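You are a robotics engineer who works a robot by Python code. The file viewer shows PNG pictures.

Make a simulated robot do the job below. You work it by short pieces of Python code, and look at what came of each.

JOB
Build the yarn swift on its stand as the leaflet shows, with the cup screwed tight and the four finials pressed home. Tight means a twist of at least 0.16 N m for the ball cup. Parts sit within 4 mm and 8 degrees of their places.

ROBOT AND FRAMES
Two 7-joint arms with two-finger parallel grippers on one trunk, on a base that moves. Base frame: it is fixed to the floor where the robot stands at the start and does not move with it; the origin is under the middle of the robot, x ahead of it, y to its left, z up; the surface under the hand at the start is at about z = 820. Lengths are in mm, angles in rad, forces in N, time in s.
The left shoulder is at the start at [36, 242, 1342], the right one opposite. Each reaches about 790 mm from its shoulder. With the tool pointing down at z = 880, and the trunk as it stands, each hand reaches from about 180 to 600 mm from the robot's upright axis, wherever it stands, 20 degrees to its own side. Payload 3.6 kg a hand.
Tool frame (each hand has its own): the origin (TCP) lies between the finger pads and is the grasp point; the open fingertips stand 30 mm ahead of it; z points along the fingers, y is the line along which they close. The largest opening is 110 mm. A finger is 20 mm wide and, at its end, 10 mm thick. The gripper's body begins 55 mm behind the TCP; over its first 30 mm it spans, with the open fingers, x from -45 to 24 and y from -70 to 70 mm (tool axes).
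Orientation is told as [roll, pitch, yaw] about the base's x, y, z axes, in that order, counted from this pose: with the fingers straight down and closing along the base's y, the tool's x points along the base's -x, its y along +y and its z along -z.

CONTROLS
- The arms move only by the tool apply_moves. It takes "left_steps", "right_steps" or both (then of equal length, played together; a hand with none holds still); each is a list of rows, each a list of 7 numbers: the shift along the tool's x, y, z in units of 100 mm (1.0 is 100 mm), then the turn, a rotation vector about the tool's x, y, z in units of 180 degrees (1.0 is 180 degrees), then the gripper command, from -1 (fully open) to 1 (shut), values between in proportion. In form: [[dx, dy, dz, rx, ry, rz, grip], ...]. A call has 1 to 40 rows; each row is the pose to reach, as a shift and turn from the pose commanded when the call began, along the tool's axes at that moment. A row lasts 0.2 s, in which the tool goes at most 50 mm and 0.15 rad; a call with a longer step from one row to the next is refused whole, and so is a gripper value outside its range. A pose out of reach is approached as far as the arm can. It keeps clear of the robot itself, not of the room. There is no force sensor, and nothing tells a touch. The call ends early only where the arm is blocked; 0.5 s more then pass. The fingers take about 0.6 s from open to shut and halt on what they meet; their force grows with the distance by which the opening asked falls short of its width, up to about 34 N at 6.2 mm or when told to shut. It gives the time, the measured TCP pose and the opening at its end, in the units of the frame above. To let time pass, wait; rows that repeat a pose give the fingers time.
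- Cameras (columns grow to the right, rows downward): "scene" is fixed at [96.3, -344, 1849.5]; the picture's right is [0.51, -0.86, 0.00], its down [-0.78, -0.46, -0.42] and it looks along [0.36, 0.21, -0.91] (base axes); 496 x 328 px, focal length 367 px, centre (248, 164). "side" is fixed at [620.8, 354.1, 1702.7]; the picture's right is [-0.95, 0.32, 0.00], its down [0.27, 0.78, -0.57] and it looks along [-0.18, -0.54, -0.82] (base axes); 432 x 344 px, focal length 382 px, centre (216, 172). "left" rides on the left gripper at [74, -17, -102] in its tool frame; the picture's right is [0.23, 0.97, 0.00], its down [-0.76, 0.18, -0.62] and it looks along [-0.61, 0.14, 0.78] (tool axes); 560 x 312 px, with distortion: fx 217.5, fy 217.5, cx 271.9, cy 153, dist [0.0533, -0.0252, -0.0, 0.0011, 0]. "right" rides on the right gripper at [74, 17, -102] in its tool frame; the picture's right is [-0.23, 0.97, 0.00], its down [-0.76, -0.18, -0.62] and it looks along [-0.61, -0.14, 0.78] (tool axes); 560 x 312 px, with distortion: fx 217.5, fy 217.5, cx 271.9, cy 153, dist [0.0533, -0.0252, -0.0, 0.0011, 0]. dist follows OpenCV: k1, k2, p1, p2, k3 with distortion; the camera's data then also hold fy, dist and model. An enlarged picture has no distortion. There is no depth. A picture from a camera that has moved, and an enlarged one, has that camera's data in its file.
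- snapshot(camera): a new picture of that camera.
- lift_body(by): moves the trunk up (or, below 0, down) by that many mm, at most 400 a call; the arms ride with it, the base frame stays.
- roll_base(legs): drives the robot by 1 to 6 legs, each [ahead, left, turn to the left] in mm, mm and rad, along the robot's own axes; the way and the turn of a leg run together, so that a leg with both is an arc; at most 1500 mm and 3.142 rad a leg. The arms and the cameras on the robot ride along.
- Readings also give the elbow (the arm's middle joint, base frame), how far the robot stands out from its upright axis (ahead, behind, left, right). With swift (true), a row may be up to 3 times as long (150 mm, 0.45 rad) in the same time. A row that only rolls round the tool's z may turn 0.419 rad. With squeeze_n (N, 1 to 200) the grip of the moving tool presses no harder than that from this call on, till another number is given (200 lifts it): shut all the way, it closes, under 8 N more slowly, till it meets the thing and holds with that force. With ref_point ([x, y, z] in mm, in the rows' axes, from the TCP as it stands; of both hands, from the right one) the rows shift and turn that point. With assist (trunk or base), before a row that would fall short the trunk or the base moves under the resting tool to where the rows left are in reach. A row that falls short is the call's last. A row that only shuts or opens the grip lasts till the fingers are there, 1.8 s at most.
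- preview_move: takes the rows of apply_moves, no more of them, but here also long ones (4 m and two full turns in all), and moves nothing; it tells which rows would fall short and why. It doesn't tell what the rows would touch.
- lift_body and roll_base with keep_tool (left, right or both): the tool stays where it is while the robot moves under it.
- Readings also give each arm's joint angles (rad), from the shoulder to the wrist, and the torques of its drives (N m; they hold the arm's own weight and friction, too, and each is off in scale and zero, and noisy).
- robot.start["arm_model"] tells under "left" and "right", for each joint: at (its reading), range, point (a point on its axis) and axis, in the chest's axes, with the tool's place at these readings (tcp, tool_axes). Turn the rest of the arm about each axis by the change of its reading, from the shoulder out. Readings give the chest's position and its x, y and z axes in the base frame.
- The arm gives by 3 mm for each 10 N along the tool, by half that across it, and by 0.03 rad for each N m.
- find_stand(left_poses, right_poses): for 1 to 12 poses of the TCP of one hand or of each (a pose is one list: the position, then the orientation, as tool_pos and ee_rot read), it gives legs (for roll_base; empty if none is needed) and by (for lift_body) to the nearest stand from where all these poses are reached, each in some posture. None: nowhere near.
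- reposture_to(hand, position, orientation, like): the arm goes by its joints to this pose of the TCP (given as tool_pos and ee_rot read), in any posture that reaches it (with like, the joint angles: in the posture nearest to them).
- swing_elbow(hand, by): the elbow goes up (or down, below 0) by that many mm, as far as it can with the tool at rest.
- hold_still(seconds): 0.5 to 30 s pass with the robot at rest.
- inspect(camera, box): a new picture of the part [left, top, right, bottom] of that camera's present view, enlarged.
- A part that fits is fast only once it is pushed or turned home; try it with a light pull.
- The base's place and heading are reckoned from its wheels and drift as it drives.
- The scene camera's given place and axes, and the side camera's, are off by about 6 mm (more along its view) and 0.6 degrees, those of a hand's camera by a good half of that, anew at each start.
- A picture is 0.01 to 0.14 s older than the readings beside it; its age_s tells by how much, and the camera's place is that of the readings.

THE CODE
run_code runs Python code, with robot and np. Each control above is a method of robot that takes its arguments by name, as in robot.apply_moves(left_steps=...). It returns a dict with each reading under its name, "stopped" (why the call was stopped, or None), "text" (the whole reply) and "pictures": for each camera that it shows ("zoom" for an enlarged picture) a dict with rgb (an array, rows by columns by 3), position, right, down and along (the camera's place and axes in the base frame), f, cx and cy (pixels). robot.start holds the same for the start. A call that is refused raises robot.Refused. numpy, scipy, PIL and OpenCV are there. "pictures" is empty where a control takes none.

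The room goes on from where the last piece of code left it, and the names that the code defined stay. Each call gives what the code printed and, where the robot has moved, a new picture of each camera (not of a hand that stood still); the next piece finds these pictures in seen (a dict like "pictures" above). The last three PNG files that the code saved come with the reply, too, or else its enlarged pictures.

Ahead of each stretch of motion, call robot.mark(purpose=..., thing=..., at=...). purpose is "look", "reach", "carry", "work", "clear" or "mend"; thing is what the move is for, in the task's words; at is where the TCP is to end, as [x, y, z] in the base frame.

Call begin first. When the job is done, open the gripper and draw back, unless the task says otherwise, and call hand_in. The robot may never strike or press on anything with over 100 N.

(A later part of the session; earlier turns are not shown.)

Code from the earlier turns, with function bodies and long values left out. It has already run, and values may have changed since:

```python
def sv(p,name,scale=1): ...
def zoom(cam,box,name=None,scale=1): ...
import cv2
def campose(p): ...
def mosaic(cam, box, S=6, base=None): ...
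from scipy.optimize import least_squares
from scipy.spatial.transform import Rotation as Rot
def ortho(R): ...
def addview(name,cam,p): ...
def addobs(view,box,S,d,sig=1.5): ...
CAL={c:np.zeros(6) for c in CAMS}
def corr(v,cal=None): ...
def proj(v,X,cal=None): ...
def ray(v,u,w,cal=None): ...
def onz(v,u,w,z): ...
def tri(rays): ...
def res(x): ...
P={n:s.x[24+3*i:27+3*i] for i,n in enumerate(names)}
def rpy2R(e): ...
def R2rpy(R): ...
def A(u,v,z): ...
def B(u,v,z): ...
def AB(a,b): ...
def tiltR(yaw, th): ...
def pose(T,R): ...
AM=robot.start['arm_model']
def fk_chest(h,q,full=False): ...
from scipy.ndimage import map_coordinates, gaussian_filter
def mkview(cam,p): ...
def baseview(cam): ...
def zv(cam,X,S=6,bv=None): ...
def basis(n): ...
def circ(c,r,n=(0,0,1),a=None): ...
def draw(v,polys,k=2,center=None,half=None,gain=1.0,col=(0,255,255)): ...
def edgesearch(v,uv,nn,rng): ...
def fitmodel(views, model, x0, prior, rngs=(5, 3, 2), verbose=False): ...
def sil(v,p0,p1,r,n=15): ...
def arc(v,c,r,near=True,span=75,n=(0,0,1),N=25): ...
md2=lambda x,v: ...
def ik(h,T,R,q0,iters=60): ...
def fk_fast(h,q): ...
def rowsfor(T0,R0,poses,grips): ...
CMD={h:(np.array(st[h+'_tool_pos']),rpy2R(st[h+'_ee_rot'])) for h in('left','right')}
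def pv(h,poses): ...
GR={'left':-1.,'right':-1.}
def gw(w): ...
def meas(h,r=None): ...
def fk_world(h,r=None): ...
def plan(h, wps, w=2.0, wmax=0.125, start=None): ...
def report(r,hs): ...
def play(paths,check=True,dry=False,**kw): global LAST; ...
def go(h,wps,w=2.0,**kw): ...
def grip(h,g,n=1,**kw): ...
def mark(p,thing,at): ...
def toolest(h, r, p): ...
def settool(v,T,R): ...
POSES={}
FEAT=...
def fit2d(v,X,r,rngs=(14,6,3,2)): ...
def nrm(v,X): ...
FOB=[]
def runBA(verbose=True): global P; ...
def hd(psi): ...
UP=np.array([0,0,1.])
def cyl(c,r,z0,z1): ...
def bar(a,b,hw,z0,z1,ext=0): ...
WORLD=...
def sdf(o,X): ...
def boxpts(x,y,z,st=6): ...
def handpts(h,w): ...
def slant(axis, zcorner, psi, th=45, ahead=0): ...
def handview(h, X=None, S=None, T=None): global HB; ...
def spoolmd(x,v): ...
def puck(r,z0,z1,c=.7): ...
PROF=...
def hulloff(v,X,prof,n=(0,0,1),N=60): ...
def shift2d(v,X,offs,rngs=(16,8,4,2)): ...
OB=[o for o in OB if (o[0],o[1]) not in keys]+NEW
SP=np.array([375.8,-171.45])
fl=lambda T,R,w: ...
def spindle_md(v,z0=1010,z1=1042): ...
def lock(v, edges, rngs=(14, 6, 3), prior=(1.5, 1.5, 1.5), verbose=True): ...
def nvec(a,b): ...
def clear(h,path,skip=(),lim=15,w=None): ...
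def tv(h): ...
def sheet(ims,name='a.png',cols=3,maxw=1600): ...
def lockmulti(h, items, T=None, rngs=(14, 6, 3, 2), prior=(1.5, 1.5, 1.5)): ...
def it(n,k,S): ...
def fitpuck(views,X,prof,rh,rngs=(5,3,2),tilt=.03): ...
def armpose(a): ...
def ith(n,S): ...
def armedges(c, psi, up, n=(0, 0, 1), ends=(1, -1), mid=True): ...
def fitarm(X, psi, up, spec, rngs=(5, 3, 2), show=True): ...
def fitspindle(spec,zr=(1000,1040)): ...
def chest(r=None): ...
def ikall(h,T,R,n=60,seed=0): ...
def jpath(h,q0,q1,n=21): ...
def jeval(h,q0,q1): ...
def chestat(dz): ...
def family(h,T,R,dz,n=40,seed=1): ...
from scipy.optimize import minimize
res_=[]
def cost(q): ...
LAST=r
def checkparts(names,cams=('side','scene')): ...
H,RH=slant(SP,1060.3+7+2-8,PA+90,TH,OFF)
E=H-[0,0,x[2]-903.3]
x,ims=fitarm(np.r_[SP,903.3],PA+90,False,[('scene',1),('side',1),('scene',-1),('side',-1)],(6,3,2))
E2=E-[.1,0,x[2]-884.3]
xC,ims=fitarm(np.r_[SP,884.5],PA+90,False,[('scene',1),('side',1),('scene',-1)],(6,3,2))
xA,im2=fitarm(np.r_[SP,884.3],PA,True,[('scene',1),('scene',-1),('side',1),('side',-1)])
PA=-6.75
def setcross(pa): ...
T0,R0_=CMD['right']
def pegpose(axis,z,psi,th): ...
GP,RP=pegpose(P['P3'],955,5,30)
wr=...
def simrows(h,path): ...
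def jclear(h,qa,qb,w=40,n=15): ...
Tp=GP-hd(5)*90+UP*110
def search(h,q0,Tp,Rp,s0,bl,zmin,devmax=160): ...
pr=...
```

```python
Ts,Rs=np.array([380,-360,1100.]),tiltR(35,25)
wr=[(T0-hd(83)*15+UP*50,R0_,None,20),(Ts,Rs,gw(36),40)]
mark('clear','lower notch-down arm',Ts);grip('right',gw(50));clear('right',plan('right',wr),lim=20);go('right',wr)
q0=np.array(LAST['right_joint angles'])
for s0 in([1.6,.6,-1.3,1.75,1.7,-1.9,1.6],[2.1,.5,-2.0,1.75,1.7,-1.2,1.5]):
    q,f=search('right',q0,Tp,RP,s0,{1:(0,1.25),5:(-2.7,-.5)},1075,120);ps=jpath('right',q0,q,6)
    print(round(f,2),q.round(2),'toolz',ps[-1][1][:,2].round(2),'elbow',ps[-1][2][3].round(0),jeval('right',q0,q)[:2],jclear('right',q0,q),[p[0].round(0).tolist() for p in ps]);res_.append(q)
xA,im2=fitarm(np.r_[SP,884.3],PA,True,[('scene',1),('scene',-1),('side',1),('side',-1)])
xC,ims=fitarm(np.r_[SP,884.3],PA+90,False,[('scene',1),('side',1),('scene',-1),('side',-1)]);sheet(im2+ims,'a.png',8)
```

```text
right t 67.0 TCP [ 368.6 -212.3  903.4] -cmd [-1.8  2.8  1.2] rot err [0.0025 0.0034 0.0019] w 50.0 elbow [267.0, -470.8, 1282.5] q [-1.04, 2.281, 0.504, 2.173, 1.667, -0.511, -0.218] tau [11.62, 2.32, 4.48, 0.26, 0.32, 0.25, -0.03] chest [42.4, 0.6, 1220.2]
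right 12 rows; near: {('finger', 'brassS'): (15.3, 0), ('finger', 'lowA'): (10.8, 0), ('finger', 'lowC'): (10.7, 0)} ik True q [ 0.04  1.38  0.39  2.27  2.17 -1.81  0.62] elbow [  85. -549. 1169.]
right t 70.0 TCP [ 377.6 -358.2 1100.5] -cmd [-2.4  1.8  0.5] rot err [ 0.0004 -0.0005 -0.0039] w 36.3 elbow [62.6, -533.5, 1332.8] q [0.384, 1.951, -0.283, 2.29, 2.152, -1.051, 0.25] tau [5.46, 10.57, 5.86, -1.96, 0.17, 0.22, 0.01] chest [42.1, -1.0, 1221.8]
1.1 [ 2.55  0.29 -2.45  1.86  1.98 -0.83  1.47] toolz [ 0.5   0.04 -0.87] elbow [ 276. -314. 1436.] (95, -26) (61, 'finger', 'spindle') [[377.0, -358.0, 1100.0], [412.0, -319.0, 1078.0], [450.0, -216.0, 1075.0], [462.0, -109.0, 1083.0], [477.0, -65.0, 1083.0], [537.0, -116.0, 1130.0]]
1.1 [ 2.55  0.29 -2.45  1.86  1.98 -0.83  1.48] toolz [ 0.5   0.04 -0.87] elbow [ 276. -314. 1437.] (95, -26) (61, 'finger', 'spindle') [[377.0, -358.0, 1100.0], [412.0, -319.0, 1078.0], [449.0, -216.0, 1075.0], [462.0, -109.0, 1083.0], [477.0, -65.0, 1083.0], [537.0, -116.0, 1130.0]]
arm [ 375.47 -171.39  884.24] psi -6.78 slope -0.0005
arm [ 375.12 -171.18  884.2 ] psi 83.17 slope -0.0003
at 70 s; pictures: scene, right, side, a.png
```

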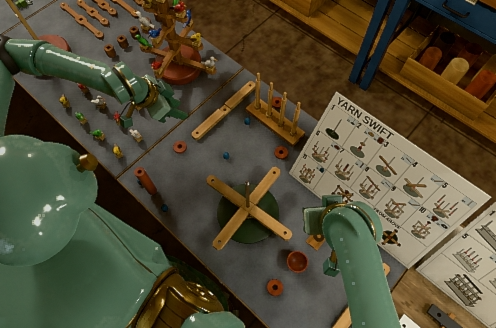

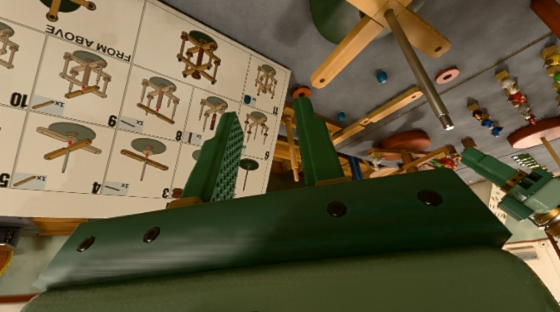

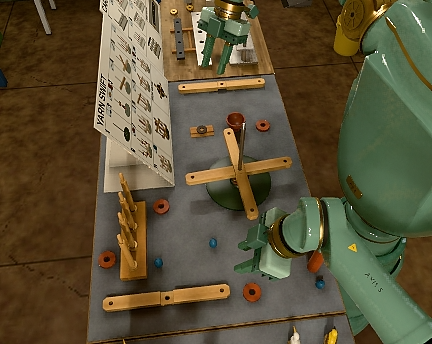

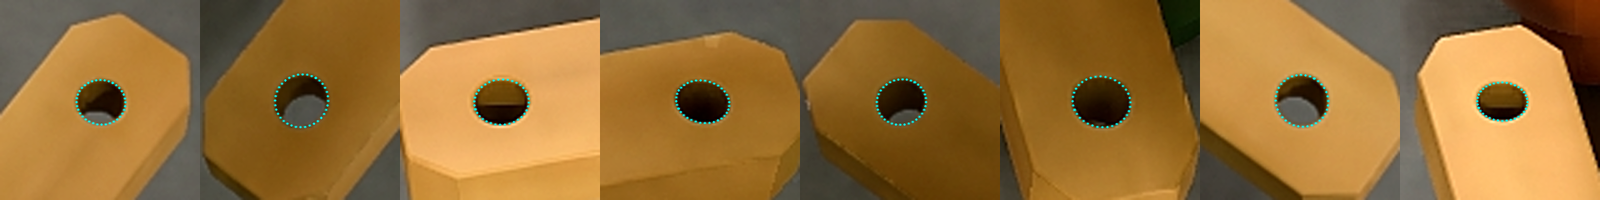

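```python
PA=-6.8;END={k:np.r_[375.3,-171.3,884.2]+125.1*hd(PA+a) for k,a in(('far',0),('left',90),('near',180),('right',270))}
play({'right':plan('right',[(Tp,RP,None,40),(GP-hd(5)*45+UP*20,RP,None,30),(GP,RP,None,20)])},dry=True)
cands=[]
for q3,zm in((-2.2,1066),(-1.9,1064),(-1.6,1064)):
    q,f=search('right',q0,Tp,RP,[2.0,.5,q3+.1,1.75,1.7,-1.2,1.5],{1:(0,1.25),2:(q3,0),5:(-2.7,-.5)},zm,120);ps=jpath('right',q0,q,6);cands.append(q)
    print(round(f,2),q.round(2),'toolz',ps[-1][1][:,2].round(2),'elbow',ps[-1][2][3].round(0),jeval('right',q0,q)[:2],jclear('right',q0,q),[p[0].round(0).tolist() for p in ps])
```

```text
16 rows: every row is in reach
0.94 [ 2.35  0.45 -2.2   1.82  1.87 -1.11  1.55] toolz [ 0.5   0.04 -0.87] elbow [ 302. -358. 1384.] (61, -35) (65, 'cam', 'spindle') [[377.0, -358.0, 1100.0], [410.0, -339.0, 1077.0], [452.0, -262.0, 1065.0], [482.0, -169.0, 1070.0], [505.0, -112.0, 1083.0], [550.0, -123.0, 1125.0]]
0.93 [ 2.13  0.56 -1.9   1.8   1.82 -1.4   1.59] toolz [ 0.5   0.04 -0.87] elbow [ 318. -386. 1330.] (53, -37) (77, 'cam', 'spindle') [[377.0, -358.0, 1100.0], [408.0, -353.0, 1079.0], [450.0, -299.0, 1063.0], [490.0, -220.0, 1067.0], [520.0, -154.0, 1087.0], [555.0, -128.0, 1130.0]]
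0.96 [ 1.91  0.62 -1.6   1.78  1.8  -1.66  1.61] toolz [ 0.5   0.04 -0.87] elbow [ 327. -399. 1278.] (59, -37) (90, 'cam', 'spindle') [[377.0, -358.0, 1100.0], [406.0, -362.0, 1082.0], [448.0, -324.0, 1065.0], [492.0, -258.0, 1067.0], [529.0, -189.0, 1090.0], [560.0, -138.0, 1136.0]]
at 70 s; pictures: scene, side
```

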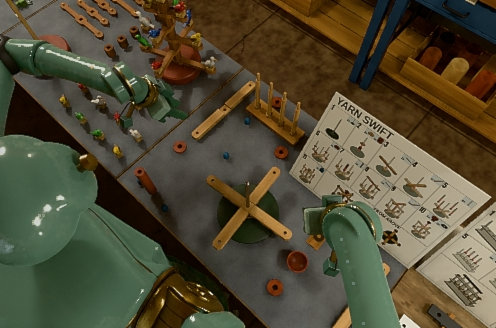

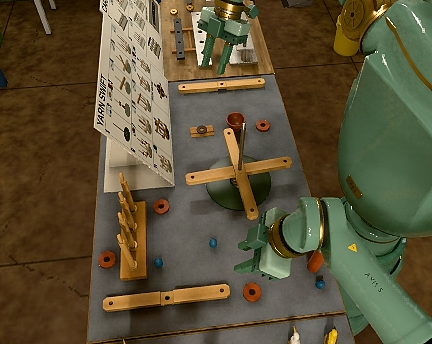

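```python
def pegedges(u,b,n=UP,parts=('shaft','pin','collar'),zs=(22,132)):
    # b: centre of the collar's underside
    n=np.array(n,float);n=n/np.linalg.norm(n);e=[]
    if 'shaft' in parts: e+=sil(u,b+n*zs[0],b+n*zs[1],7,24)
    if 'pin' in parts: e+=sil(u,b+n*148,b+n*164,4,8)
    if 'collar' in parts: e+=[arc(u,b+n*.5,11,True,80,n,16)]
    if 'top' in parts: e+=[arc(u,b+n*169,2.8,False,80,n,10)]
    return e
def fitpeg(b,spec,rngs=(5,3,2),prior=(2,2,2,.02,.02),n0=(0,0),extra=()):
    # spec: (camera, parts, shaft range)
    vs=[]
    for c,parts,zs in spec:
        u=zv(c,b+UP*np.mean(zs),5 if zs[1]-zs[0]>90 else 6);u['parts']=parts;u['zs']=zs;vs.append(u)
    vs+=list(extra)
    md=lambda x,u: pegedges(u,x[:3],[x[3],x[4],1],u['parts'],u['zs'])
    x=fitmodel(vs,md,list(b)+list(n0),prior,rngs);print('peg foot',x[:3].round(2),'lean',x[3:].round(4))
    return x,[draw(u,md(x,u),1,gain=1.3) for u in vs]
PEG={};ims=[]
for n in('P1','P2','P3','P4'):
    x,im=fitpeg(np.r_[P[n][:2],838],[('scene',('shaft','pin','collar'),(22,132)),('side',('shaft','pin'),(70,132))]);PEG[n]=x[:3]+[x[3]*85,x[4]*85,0];ims+=im
GP,RP=pegpose(PEG['P3'],955,5,30)
wr=[(Tp,RP,None,40),(GP-hd(5)*55+UP*25,RP,None,30),(GP-hd(5)*38+UP*8,RP,None,18)]
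clear('right',plan('right',wr+[(GP,RP,None,15)]),lim=30)
mark('reach','peg',GP);go('right',wr)
def itp(n,S,z,zs): return (PEG[n]+UP*z,S,lambda v:pegedges(v,PEG[n],UP,('shaft',)+(('collar',) if zs[0]<30 else ()),zs))
d,vs=lockmulti('right',[itp('P3',2,50,(22,100)),itp('P4',2,50,(22,80)),itp('P2',2,50,(22,80))])
sheet([draw(u,u['edges'],1,gain=1.3) for u in vs]+ims[4:6]+[draw(zv('side',GP),fl(CMD['right'][0]+d,CMD['right'][1],36),1,gain=1.3)],'a.png',3)
```

```text
peg foot [697.93 -18.07 838.39] lean [ 0.0001 -0.0003]
peg foot [687.41 -67.11 838.43] lean [0.0005 0.001 ]
peg foot [ 676.96 -116.02  838.43] lean [0.0004 0.0007]
peg foot [ 666.35 -165.02  838.69] lean [0.0019 0.0007]
right 17 rows; near: {('finger', 'P4'): (7.4, 16), ('finger', 'P3'): (10.4, 16), ('finger', 'P2'): (11.3, 16), ('body', 'P3'): (19.1, 16), ('body', 'P4'): (11.3, 16), ('body', 'P2'): (27.2, 16)} ik False q [-1.13  2.55  0.97  1.34  1.59 -0.89  1.37] elbow [ 324. -398. 1290.]
right t 73.9 TCP [ 630.6 -115.6  975.2] -cmd [-2.6  4.2  1.8] rot err [ 0.     -0.0004 -0.0053] w 36.3 elbow [327.6, -315.3, 1073.1] q [1.115, 0.307, -0.916, 1.412, 1.136, -1.773, 1.251] tau [17.61, -0.07, 5.27, 3.41, -0.14, 0.15, -0.02] chest [42.6, -0.9, 1222.8]
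  tool shift [-2.42  4.51  2.31]
at 74 s; pictures: scene, right, side, a.png
```

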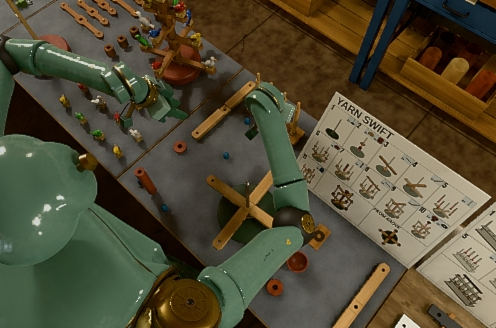

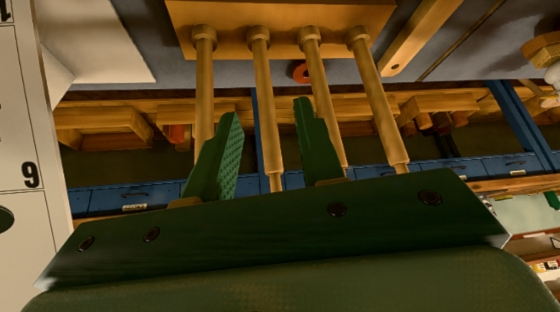

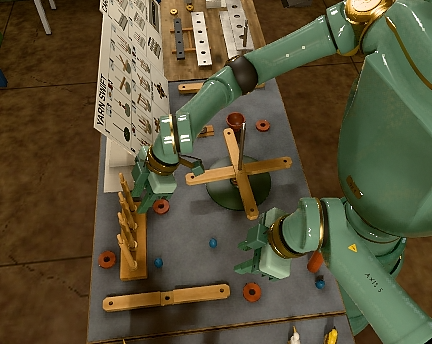

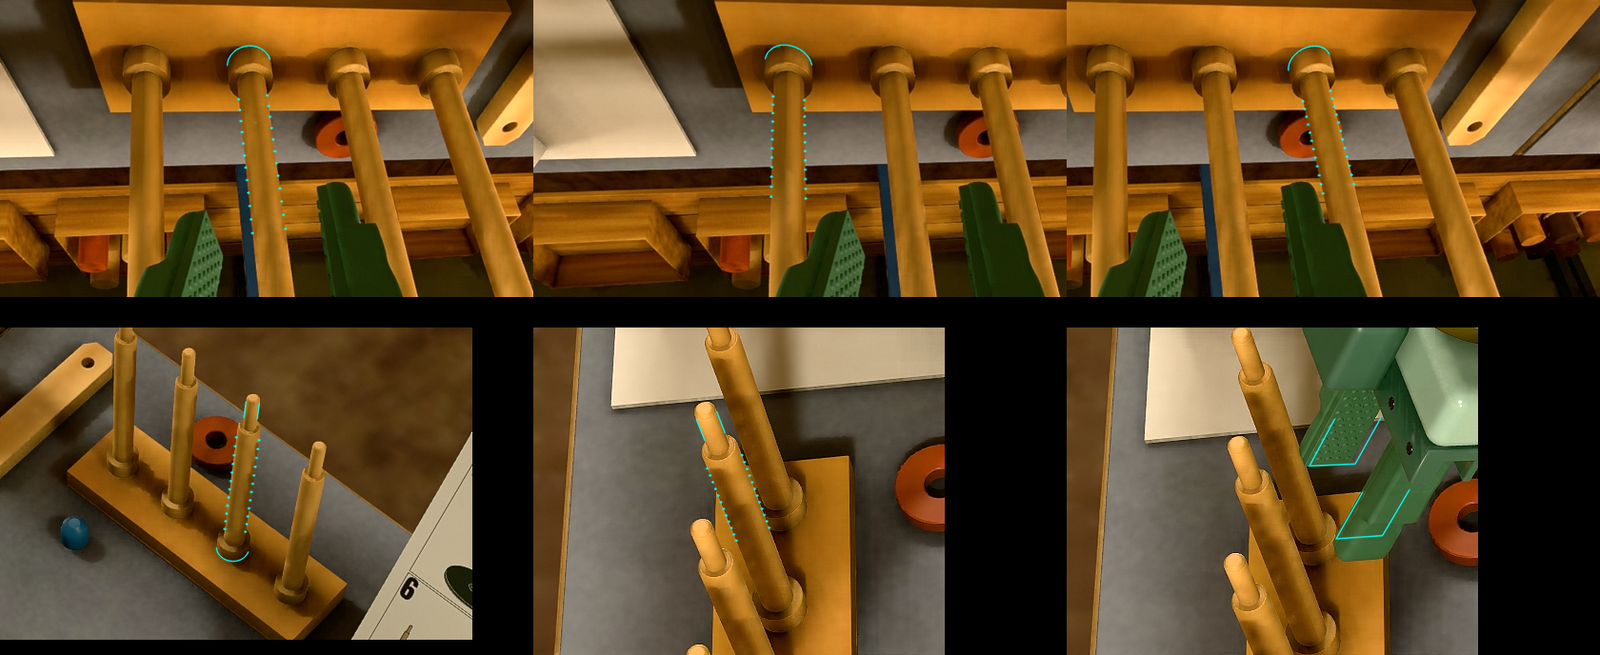

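```python
CMD['right']=(CMD['right'][0]+[-2.4,4.4,2.1],CMD['right'][1])
def pegat(end,dz,psi,th,zg): return pegpose(end,end[2]+dz+zg,psi,th)
ZG=955-838.4
H,RH=pegat(END['right'],14+8,70,30,ZG)
wg=[(GP,RP,None,12)]
wc=[(GP+UP*30,RP,None,12),(GP-hd(5)*40+UP*70,RP,None,30),(np.array([500,-230,1070.]),tiltR(35,30),None,40),(H+[20,0,25],RH,None,35),(H,RH,None,12)]
p1=plan('right',wg);p2=plan('right',wc,start=(GP,RP))
clear('right',p1,lim=45);clear('right',p1+p2,lim=45,w=14,skip=['P3']);play({'right':p1+p2},dry=True)
```

```text
right 6 rows; near: {('finger', 'P2'): (11.3, 5), ('finger', 'P3'): (9.5, 2), ('finger', 'P4'): (7.4, 5), ('body', 'P4'): (11.3, 5), ('forearm', 'spindle'): (30.5, 0), ('body', 'P3'): (19.1, 5), ('body', 'P2'): (27.2, 5), ('flange', 'P3'): (34.2, 5), ('flange', 'P4'): (38.0, 5)} ik True q [ 1.18  0.22 -0.92  1.15  1.08 -1.61  1.08] elbow [ 341. -288. 1087.]
right 25 rows; near: {('finger', 'P2'): (21.1, 5), ('finger', 'P4'): (18.4, 8), ('body', 'P4'): (11.3, 5), ('forearm', 'spindle'): (30.5, 0), ('body', 'P2'): (27.2, 5), ('flange', 'P4'): (38.0, 5)} ik True q [ 0.08  1.3   0.11  2.28  2.15 -1.61 -0.07] elbow [  88. -544. 1138.]
25 rows: every row is in reach
at 74 s; pictures: scene, side
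```

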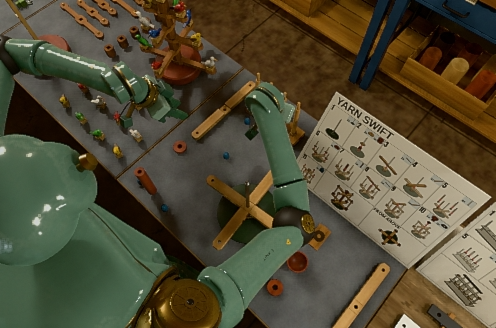

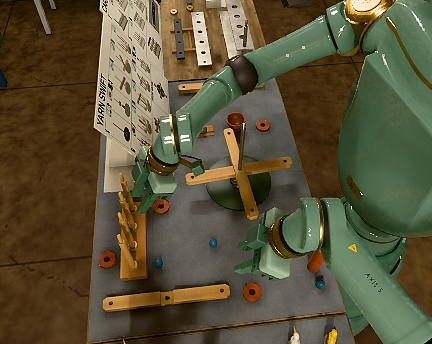

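```python
go('right',wg,1.2)
grip('right',1,1,squeeze_n=200)
assert 10<LAST['right_grip_width']<16
del WORLD['P3']
mark('carry','peg',H);go('right',wc)
b=END['right']+UP*22
v=handview('right',b+UP*30,1.6,T=tv('right'))
vs=[zv(c,b+UP*30,6) for c in('scene','side')]
sheet([draw(u,pegedges(u,b)+[circ(END['right'],4.7)]+sil(u,b-UP*14,b-UP*2,4,2),1.3,gain=1.3) for u in[v]+vs],'a.png',3)
```

```text
right t 75.3 TCP [ 671.3 -117.5  963.6] -cmd [ 0.3 -1.  -1.8] rot err [ 0.0016  0.0017 -0.0013] w 36.3 elbow [339.6, -287.2, 1089.4] q [1.178, 0.223, -0.916, 1.15, 1.077, -1.609, 1.079] tau [18.87, -0.13, 4.41, 3.91, -0.09, 0.19, 0.03] chest [42.7, -1.0, 1222.8]
right t 75.8 TCP [ 671.6 -117.5  964. ] -cmd [ 0.6 -1.  -1.4] rot err [ 0.0033  0.0019 -0.0013] w 12.7 elbow [340.9, -288.5, 1086.9] q [1.178, 0.223, -0.916, 1.148, 1.079, -1.609, 1.077] tau [19.62, -0.33, 4.7, 3.41, -0.14, 0.0, -0.02] chest [42.7, -1.0, 1222.8]
right t 79.9 TCP [ 359.  -302.5 1032.2] -cmd [ 0.6 -1.3 -1. ] rot err [-0.0021 -0.0011 -0.0017] w 12.7 elbow [86.5, -544.0, 1136.3] q [0.054, 1.3, 0.126, 2.285, 2.149, -1.606, -0.073] tau [7.13, 10.93, 5.44, 0.78, 0.45, 0.3, 0.04] chest [42.5, 0.2, 1223.8]
at 80 s; pictures: scene, right, side, a.png
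```

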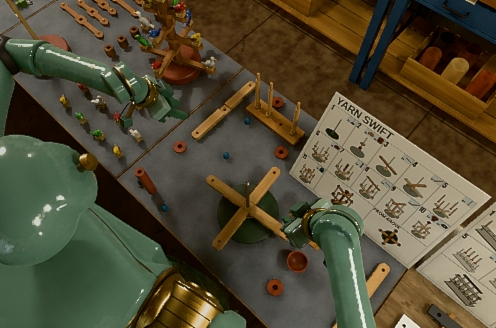

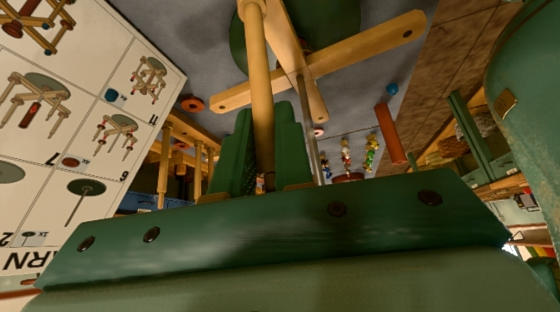

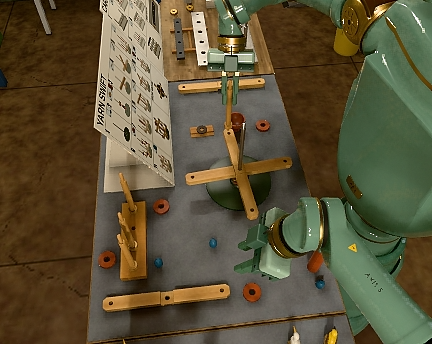

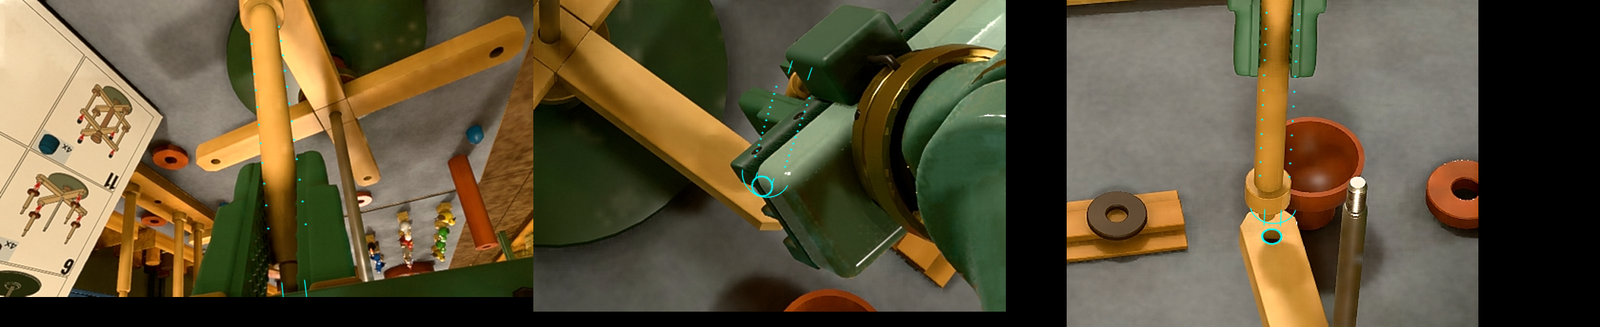

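```python
def ite(k,S): return (END[k],S,lambda v:[circ(END[k],4.7)])
def its(z0,z1,S): return (np.r_[SP,(z0+z1)/2],S,lambda v:sil(v,np.r_[SP,z0],np.r_[SP,z1],5,20))
d,vs=lockmulti('right',[ite('far',4),ite('near',3),ite('left',5),its(900,1000,3)])
Tt=(vs[0]['T'],vs[0]['Rt'])
b0=b+[2.5,-2.5,1]
v=handview('right',b0+UP*40,2.2,T=Tt);v['parts']=('shaft','collar');v['zs']=(15,95);v['rk']=1.5
u=zv('side',b0+UP*50,6);u['parts']=('shaft','collar','top');u['zs']=(15,130)
x,ims=fitpeg(b0,[],(9,5,3,2),(4,4,2,.02,.02),extra=[v,u])
print('tip - hole',(x[:3]-14*np.array([x[3],x[4],1])-END['right']).round(2))
sheet([draw(u_,u_['edges'],1,gain=1.3)[60:250,180:380] for u_ in vs],'b.png',4)
sheet([cv2.resize(i,None,fx=1.7,fy=1.7,interpolation=cv2.INTER_CUBIC) for i in ims],'a.png',2)
```

```text
tool shift [ 2.4   6.9  -2.63]
peg foot [ 361.06 -301.17  908.15] lean [0.1586 0.4025]
tip - hole [ -1.65 -11.29   9.95]
at 80 s; pictures: b.png, a.png
```

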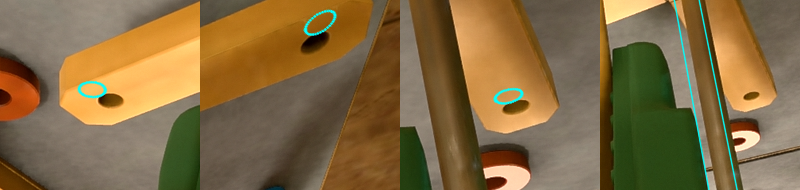

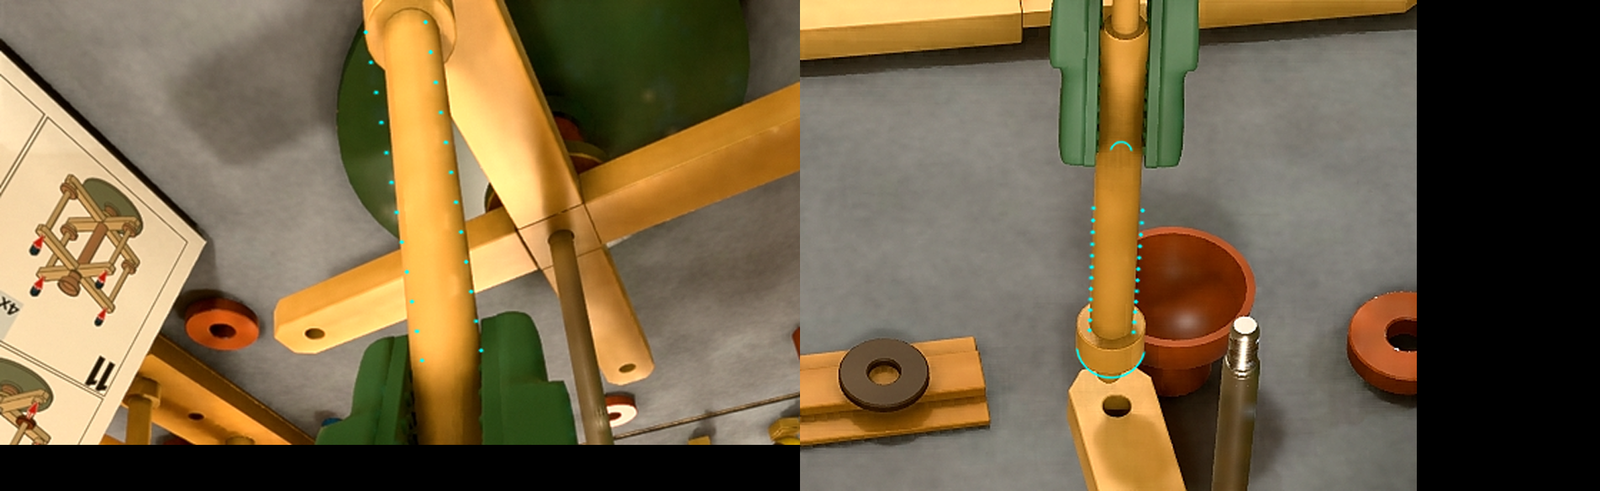

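```python
def grads(v):
    if 'gx' not in v:
        sm=gaussian_filter(np.sqrt(v['rgb'].astype(float)+4)*16,(1.1,1.1,0));v['gy'],v['gx']=np.gradient(sm,axis=(0,1))
    return v['gx'],v['gy']
def escore(v,edges):
    gx,gy=grads(v);H_,W_=gx.shape[:2];s=[]
    for pl in edges:
        uv=proj(v,pl);tg=np.gradient(uv,axis=0);tg/=np.linalg.norm(tg,axis=1)[:,None]+1e-9
        i=np.floor(uv).astype(int);ok=(i[:,0]>=0)&(i[:,0]<W_)&(i[:,1]>=0)&(i[:,1]<H_);i=np.clip(i,0,[W_-1,H_-1])
        s.append(np.sqrt(np.linalg.norm(gx[i[:,1],i[:,0]]*tg[:,1:2]-gy[i[:,1],i[:,0]]*tg[:,0:1],axis=1))*ok)
    return np.concatenate(s).mean()
def coarse(v,X,edges,rmm=6):
    C,R=corr(v);d=X-C;L=np.linalg.norm(d);d/=L;e1=np.cross(d,R[1]);e1/=np.linalg.norm(e1);e2=np.cross(d,e1)
    st=max(1.5*L/v['f'],rmm/14);g=np.arange(-rmm,rmm+1e-6,st)
    return max(((escore(v,[e+a*e1+b*e2 for e in edges])*(1-.1*(a*a+b*b)/rmm**2),i,a*e1+b*e2) for i,(a,b) in enumerate((a,b) for a in g for b in g)),key=lambda t:t[0])[2]
def fitmodel(views,model,x0,prior,rngs=(5,3,2),verbose=False,xinit=None):
    x0=np.array(x0,float);x=x0.copy() if xinit is None else np.array(xinit,float);prior=np.array(prior,float)
    for rng in rngs:
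        data=[]
        for v in views:
            for j,pl in enumerate(model(x,v)):
                uv=proj(v,pl);tg=np.gradient(uv,axis=0);tg/=np.linalg.norm(tg,axis=1)[:,None]+1e-9;nn=tg[:,::-1]*[1,-1]
                e,ok,b=edgesearch(v,uv,nn,rng*v.get('rk',1));data.append((e,nn,ok*np.minimum(1,b/10)/np.sqrt(max(1,len(uv)/12))))
        c=max(.5,rng/4)
        def f(x):
            r=[];i=0
            for v in views:
                for pl in model(x,v):
                    e,nn,w=data[i];i+=1;z=((proj(v,pl)-e)*nn).sum(1)/v.get('rk',1);r.append(w*np.sign(z)*c*np.sqrt(np.log1p((z/c)**2)))
            return np.concatenate(r+[(x-x0)/prior*.6])
        x=least_squares(f,x,x_scale=prior).x
    return x
def lockmulti(h,items,T=None,rngs=(4,3,2),prior=(2,2,2),rmm=6):
    T=T or tv(h);vs=[];A_=np.diag(1/np.array(prior,float)**2)*.05;b_=np.zeros(3);raw=[]
    for X,S,ef in items:
        v=handview(h,X,S,T=T);v['edges']=ef(v);v['rk']=max(1,S/3);vs.append(v)
        s=coarse(v,X,v['edges'],rmm);raw.append(s.round(1).tolist());dd=X-corr(v)[0];dd/=np.linalg.norm(dd);M=np.eye(3)-np.outer(dd,dd)
        if len(v['edges'])==2 and len(v['edges'][0])<30:
            t=v['edges'][0][-1]-v['edges'][0][0];t=np.cross(t,dd);t/=np.linalg.norm(t);M=np.outer(t,t)
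        A_=A_+M;b_=b_-M@s
    x=fitmodel(vs,lambda x,u:[e-x for e in u['edges']],[0,0,0],prior,rngs,xinit=np.linalg.solve(A_,b_))
    for v in vs: settool(v,v['T']+x,v['Rt'])
    print('  tool shift',x.round(2),'raw',raw);return x,vs
def crops(vs,half=60,k=2,gain=1.3): return [draw(u,u['edges'],k,np.vstack(u['edges']).mean(0),half,gain) for u in vs]
d,vs=lockmulti('right',[ite('far',4),ite('near',3),ite('left',5),its(900,1000,3)])
Tt=(vs[0]['T'],vs[0]['Rt'])
v=handview('right',b0+UP*40,2.2,T=Tt);v['parts']=('shaft','collar');v['zs']=(15,95);v['rk']=1.5
u=zv('side',b0+UP*50,6);u['parts']=('shaft','collar','pin');u['zs']=(15,90)
x,ims=fitpeg(b0,[],(9,5,3,2),(3,3,1,.02,.02),extra=[v,u])
print('tip - hole',(x[:3]-14*np.array([x[3],x[4],1])-END['right']).round(2))
sheet(crops(vs),'b.png',4)
sheet([cv2.resize(i,None,fx=1.7,fy=1.7,interpolation=cv2.INTER_CUBIC) for i in ims],'a.png',2)
```

```text
tool shift [ 1.63 -3.85 -1.57] raw [[-1.6, 3.5, 2.1], [-0.2, 2.1, 2.6], [-2.1, 2.1, 2.9], [-2.5, 1.3, 0.9]]
peg foot [ 361.32 -301.2   906.25] lean [-0.005  -0.0127]
tip - hole [ 0.9  -5.5   8.05]
at 80 s; pictures: b.png, a.png
```

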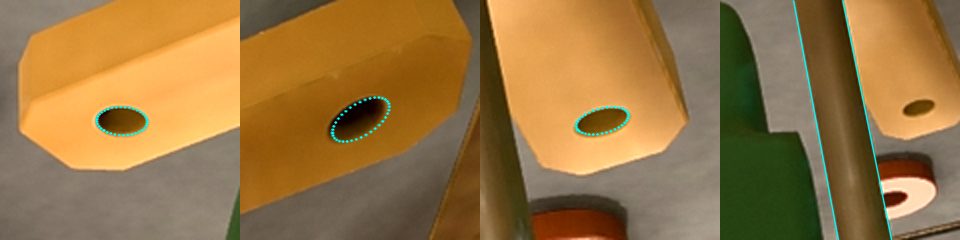

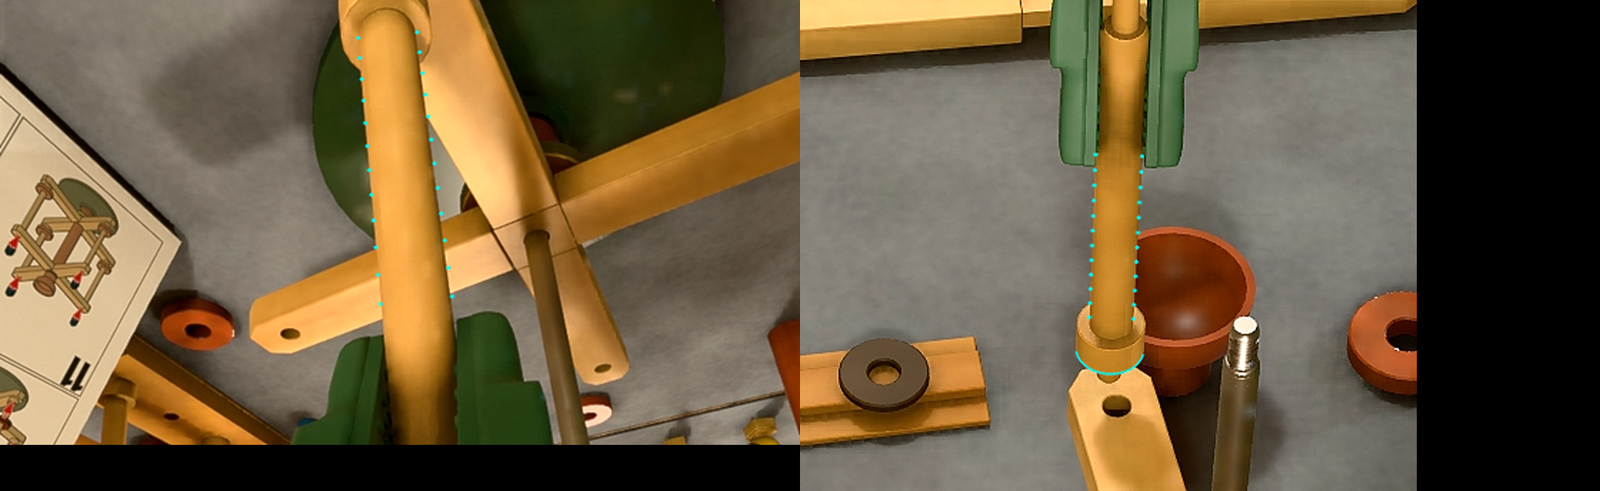

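```python
_pe=pegedges
def pegedges(u,b,n=UP,parts=('shaft','pin','collar'),zs=(22,132)):
    e=_pe(u,b,n,parts,zs);n=np.array(n,float);n=n/np.linalg.norm(n)
    if 'ctop' in parts: e+=[arc(u,b+n*10,7,True,70,n,14)]+sil(u,b+n*1.5,b+n*9,11,5)
    if 'shoulder' in parts: e+=[arc(u,b+n*142,4,True,70,n,10),arc(u,b+n*141.7,6.7,True,70,n,12)]
    return e
bb=x[:3].copy()
v2=handview('right',bb+UP*15,4,T=Tt);v2['parts']=('shaft','ctop');v2['zs']=(14,45);v2['rk']=2
u['parts']=('shaft','collar','ctop','shoulder')
x,ims=fitpeg(bb,[],(6,4,3,2),(3,3,2,.02,.02),extra=[v,v2,u])
print('tip - hole',(x[:3]-14*np.array([x[3],x[4],1])-END['right']).round(2))
sheet([cv2.resize(i,None,fx=1.7,fy=1.7,interpolation=cv2.INTER_CUBIC) for i in ims[1:]],'a.png',2)
xC,im2=fitarm(np.r_[SP,884.2],PA+90,False,[('scene',1),('side',1),('side',-1)])
```

```text
peg foot [ 361.34 -301.55  903.26] lean [-0.0077 -0.0119]
tip - hole [ 0.96 -5.86  5.06]
arm [ 375.17 -171.18  884.27] psi 83.19 slope -0.0006
at 80 s; pictures: a.png
```

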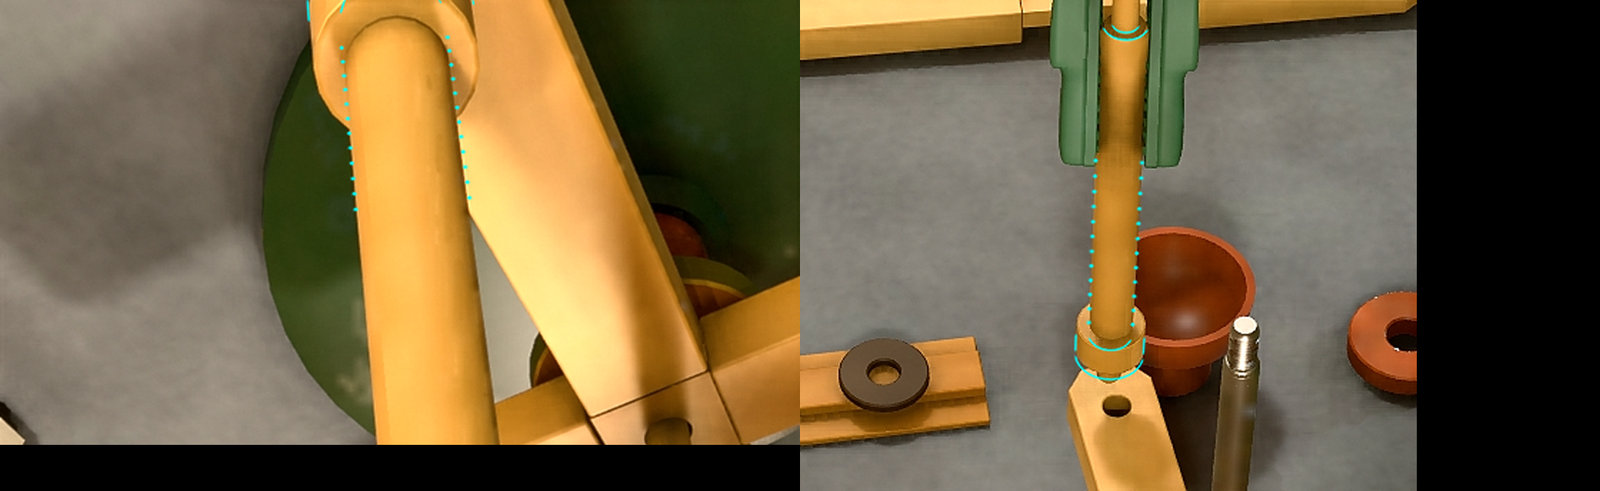

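```python
b1=PEG['P4'].copy();b1[2]=838.2
vs_=[zv('scene',b1+UP*8),zv('side',b1+UP*8)]
md=lambda x,u:[arc(u,np.r_[b1[:2],x[0]],11,True,70),arc(u,np.r_[b1[:2],x[1]],x[2],True,70),arc(u,np.r_[b1[:2],x[1]],7,True,70)]
xx=fitmodel(vs_,md,[838.2,850,10.6],[1,3,.5],(3,2,2));print(xx)
ims=[draw(u_,md(xx,u_),5,b1+UP*6,45,1.6) for u_ in vs_]
vs_=[zv('scene',b1+UP*150),zv('side',b1+UP*150)]
md=lambda x,u:[arc(u,np.r_[b1[:2],x[0]],4,True,70),arc(u,np.r_[b1[:2],x[0]],x[1],True,70),circ(np.r_[b1[:2],x[2]],2.7)]
xx=fitmodel(vs_,md,[980,6.5,1008],[2,.5,2],(3,2,2));print(xx)
ims+=[draw(u_,md(xx,u_),5,b1+UP*155,45,1.2) for u_ in vs_]
ims+=[draw(u,[],5,bb,45,1.4),draw(v2,[],1,gain=1.2)]
sheet(ims,'a.png',3)
```

```text
[839.06835697 850.83801191  10.99636175]
[ 979.07680993    6.15716412 1007.11236478]
at 80 s; pictures: a.png
```

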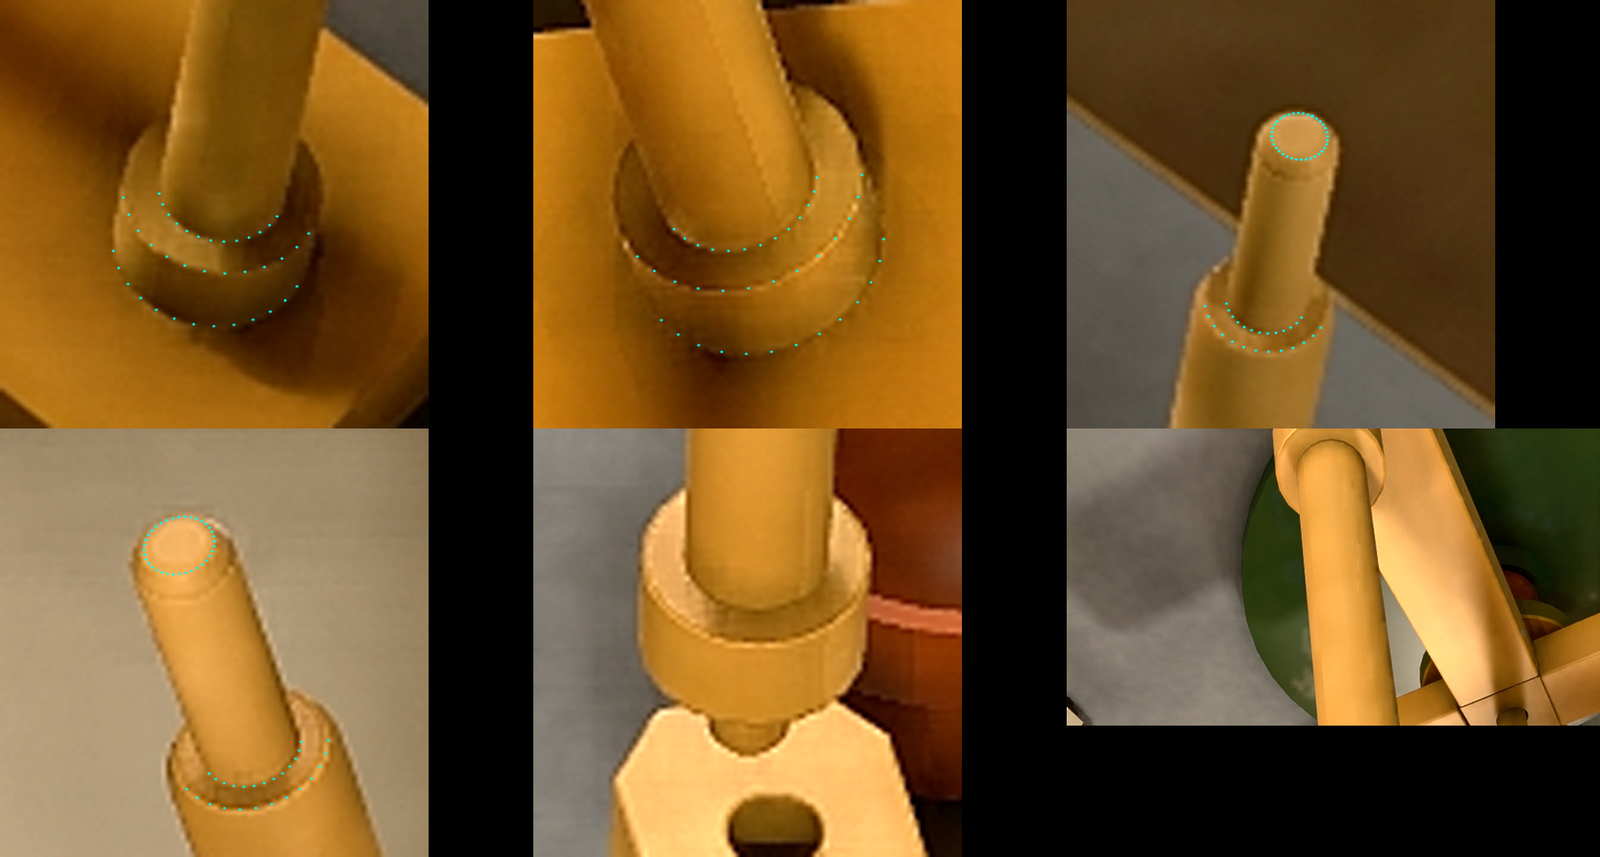

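```python
for n in PEG: PEG[n][2]=838.7
def pegedges(u,b,n=UP,parts=('shaft','pin','collar'),zs=(22,132)):
    n=np.array(n,float);n=n/np.linalg.norm(n);e=[]
    if 'shaft' in parts: e+=sil(u,b+n*zs[0],b+n*zs[1],7,24)
    if 'pin' in parts: e+=sil(u,b+n*146,b+n*163,4,8)
    if 'collar' in parts: e+=[arc(u,b+n*.35,11,True,80,n,16)]
    if 'ctop' in parts: e+=[arc(u,b+n*12.1,7,True,70,n,14),arc(u,b+n*12.1,11,True,80,n,16)]+sil(u,b+n*1.5,b+n*11,11,5)
    if 'shoulder' in parts: e+=[arc(u,b+n*140.4,4,True,70,n,10),arc(u,b+n*140.4,6.2,True,70,n,12)]
    if 'top' in parts: e+=[circ(b+n*168.4,2.7,n,np.linspace(0,2*np.pi,21))]
    return e
x,ims=fitpeg(np.array([362,-299.5,906.]),[],(8,5,3,2),(3,3,2,.02,.02),extra=[v,v2,u])
print('tip - hole',(x[:3]-14*np.array([x[3],x[4],1])-END['right']).round(2))
sheet([cv2.resize(i,None,fx=1.7,fy=1.7,interpolation=cv2.INTER_CUBIC) for i in ims[1:]],'a.png',2)
```

```text
peg foot [ 361.93 -300.6   907.66] lean [-0.0008  0.0033]
tip - hole [ 1.45 -5.13  9.46]
at 80 s; pictures: a.png
```

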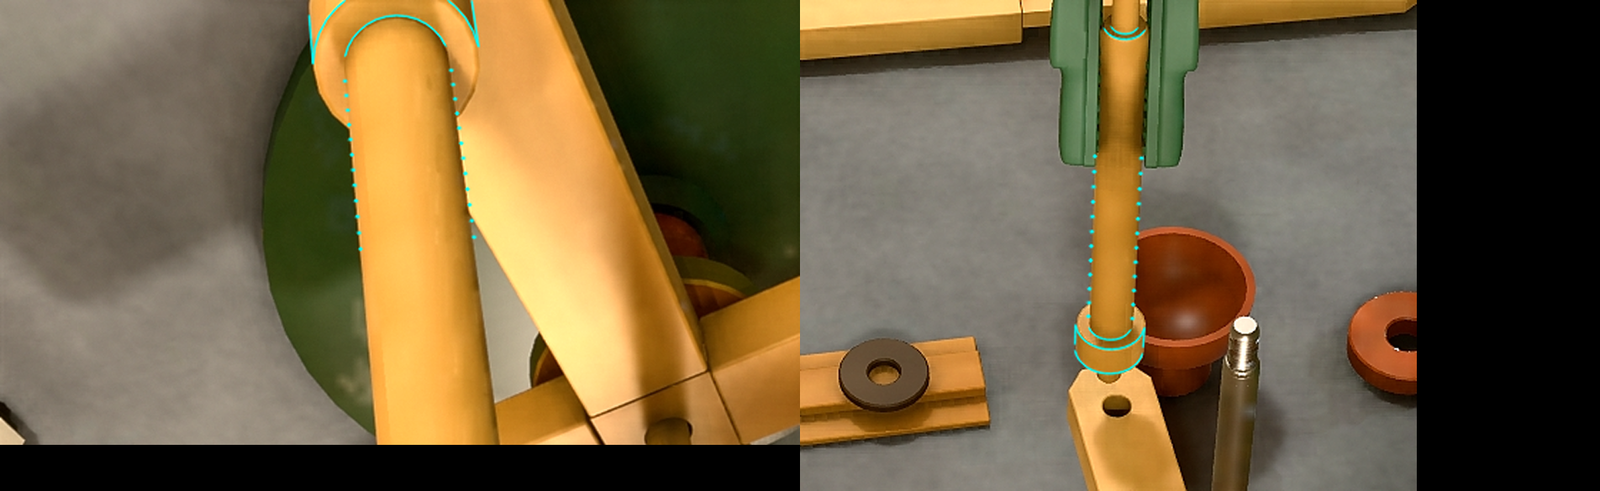

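```python
def featoffs(v,n):
    X=P[n]
    if n[0]=='F': return [hulloff(v,X,PROF['finial'])]
    if n.startswith('ring'): return [hulloff(v,X,PROF['ring'])]
    if n=='sleeve': return [circ([0,0,0],6.3),arc(v,X,13.6,False,80)-X]
    if n=='top': return [circ([0,0,0],2.9)]
    if n=='cup': return [circ([0,0,0],28)]
    if n=='washer': return [hulloff(v,X,PROF['washer'])]
    return [circ([0,0,0],FEAT[n])]
def addhand(name,h,names,S=5):
    p=robot.snapshot(camera=h)['pictures'][h];Te,Re=toolest(h,LAST,p);POSES[name]=(h,Te,Re);ims=[]
    for n in names:
        v=handview(h,P[n],S,T=(Te,Re));offs=featoffs(v,n);s=coarse(v,P[n],[P[n]+o for o in offs],7);X=shift2d(v,P[n]+s,offs,(5,3,2))
        OB.append((name,n)+nrm(v,X)+(1.5/v['f'],));ims.append(draw(v,[X+o for o in offs],1.5,X,65,1.3))
    return ims
for k in END: P['E'+k]=END[k].copy();FEAT['E'+k]=4.7
ims=addhand('R2','right',['Efar','Enear','Eleft','ring1','F3','sleeve','ring3']);sheet(ims,'a.png',7)
OFFS=np.zeros(3)
def handBA(h):
    global OFFS
    pn=[n for n in POSES if POSES[n][0]==h];ob=[o for o in OB if o[0] in pn]
    def res(x):
        cal={h:x[:6]};r=[];cm={}
        for i,n in enumerate(pn):
            dp=x[10+6*i:16+6*i];_,T,R=POSES[n];cm[n]=corr(settool(dict(cam=h),T+x[7:10]+dp[:3],Rot.from_rotvec(dp[3:]).as_matrix()@R),cal);r+=list(dp[:3]/.8)+list(dp[3:]/.0012)
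        for v,n,a,b,s in ob:
            C,R=cm[v];q=R@(P[n]-C);s=np.hypot(s,.25/q[2]);r+=[(q[0]/q[2]-a)/s,(q[1]/q[2]-b)/s]
        C,R=corr(settool(dict(cam=h),np.zeros(3),np.eye(3)),cal)
        for hh,sx,sy,a,b in FOB:
            if hh==h: q=R@(np.array([sx*x[6],sy,30])-C);r+=[(q[0]/q[2]-a)/.002,(q[1]/q[2]-b)/.002]
        return np.array(r+list(x[:3]/[2.2,2.2,4])+list(x[3:6]/.004)+[(x[6]-9.7)/.3]+list(x[7:10]/1.5))
    s=least_squares(res,np.r_[CAL[h],9.7,np.zeros(3+6*len(pn))],x_scale='jac',loss='soft_l1');x=s.x
    print(h,'mount',x[:3].round(1),np.degrees(x[3:6]).round(2),'was',CAL[h][:3].round(1),np.degrees(CAL[h][3:]).round(2),'offset',x[7:10].round(1),'rms',np.sqrt((s.fun**2).mean()).round(2),{n:x[10+6*i:13+6*i].round(1).tolist() for i,n in enumerate(pn)})
    CAL[h]=x[:6];return {n:(POSES[n][1]+x[7:10]+x[10+6*i:13+6*i],Rot.from_rotvec(x[13+6*i:16+6*i]).as_matrix()@POSES[n][2]) for i,n in enumerate(pn)}
Tt=handBA('right')['R2'];print(Tt[0]-CMD['right'][0])
settool(v,*Tt);settool(v2,*Tt)
x,ims=fitpeg(x[:3],[],(6,4,3,2),(3,3,2,.02,.02),extra=[v,v2,u])
print('tip - hole',(x[:3]-14*np.array([x[3],x[4],1])-END['right']).round(2))
```

```text
right mount [ 3.4 -0.6  7.4] [ 0.21 -0.07  0.2 ] was [ 3.3 -0.8  7.3] [ 0.33 -0.11  0.21] offset [ 0.5 -0.5  0.8] rms 0.53 {'R0': [0.3, 0.1, 0.1], 'R1': [-0.8, 0.7, -0.2], 'R2': [0.5, -1.7, 0.4]}
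[ 1.29351755 -3.61125995 -0.62286282]
peg foot [ 361.73 -300.24  907.89] lean [0.0007 0.0026]
tip - hole [ 1.23 -4.76  9.69]
at 80 s; pictures: a.png
```

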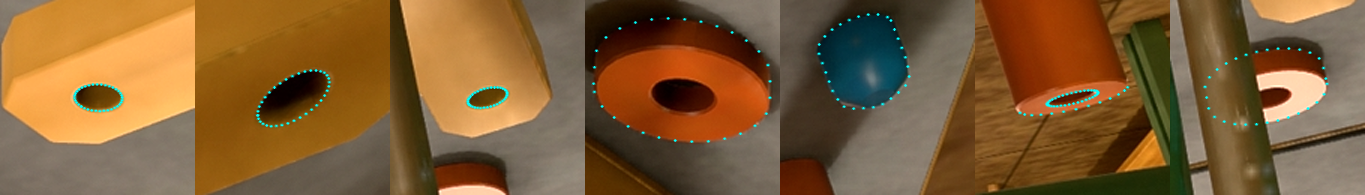

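```python
INH=meas('right')[0]*0
dl=np.array([-1.3,4.9,-6.8]);H2=H+dl
go('right',[(H+[dl[0],dl[1],-2],RH,None,5),(H2,RH,None,4)],1.0)
def pegcheck(h,k,b,locks,cams=('side',),rngs=(6,4,3,2),handzs=(15,90),parts=('shaft','collar','ctop','shoulder'),zs=(15,90)):
    ex=[];vs=[]
    if locks:
        d,vs=lockmulti(h,locks,rmm=7);Tt=(vs[0]['T'],vs[0]['Rt'])
        v=handview(h,b+UP*40,2.2,T=Tt);v['parts']=('shaft',);v['zs']=handzs;v['rk']=1.5
        v2=handview(h,b+UP*12,4,T=Tt);v2['parts']=('shaft','ctop','collar');v2['zs']=(14,40);v2['rk']=2;ex=[v,v2]
    for c in cams:
        u=zv(c,b+UP*50,6);u['parts']=parts;u['zs']=zs;ex.append(u)
    x,ims=fitpeg(b,[],rngs,(3,3,2,.02,.02),extra=ex);tip=x[:3]-14*np.array([x[3],x[4],1]);print('tip - hole',(tip-END[k]).round(2))
    ims=[draw(u,pegedges(u,x[:3],[x[3],x[4],1],u['parts'],u['zs'])+[circ(END[k],4.7)],2 if u['cam']==h else 4,x[:3]+UP*6,110 if u['cam']==h else 55,1.3) for u in (ex[1:] if locks else ex)]
    return x,tip,ims+crops(vs,55,2)
x,tip,ims=pegcheck('right','right',END['right']+UP*16.9,[ite('far',4),ite('near',3),ite('left',5),its(900,1000,3)])
sheet(ims,'a.png',6)
```

```text
right t 81.3 TCP [ 356.2 -298.2 1025.2] -cmd [-0.9 -1.9 -1.2] rot err [-0.0021 -0.0011 -0.0017] w 12.7 elbow [85.4, -541.5, 1132.9] q [0.063, 1.288, 0.094, 2.295, 2.115, -1.592, -0.068] tau [7.04, 11.18, 5.39, 0.65, 0.52, 0.29, 0.04] chest [42.6, 0.1, 1223.8]
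  tool shift [ 1.38 -4.19 -1.81] raw [[-2.0, 3.7, 2.0], [-0.6, 2.3, 3.0], [-1.9, 2.3, 3.3], [-2.4, 1.3, 0.8]]
peg foot [ 360.53 -295.84  900.04] lean [-0.0012  0.0035]
tip - hole [ 0.06 -0.37  1.84]
at 81 s; pictures: scene, right, side, a.png
```

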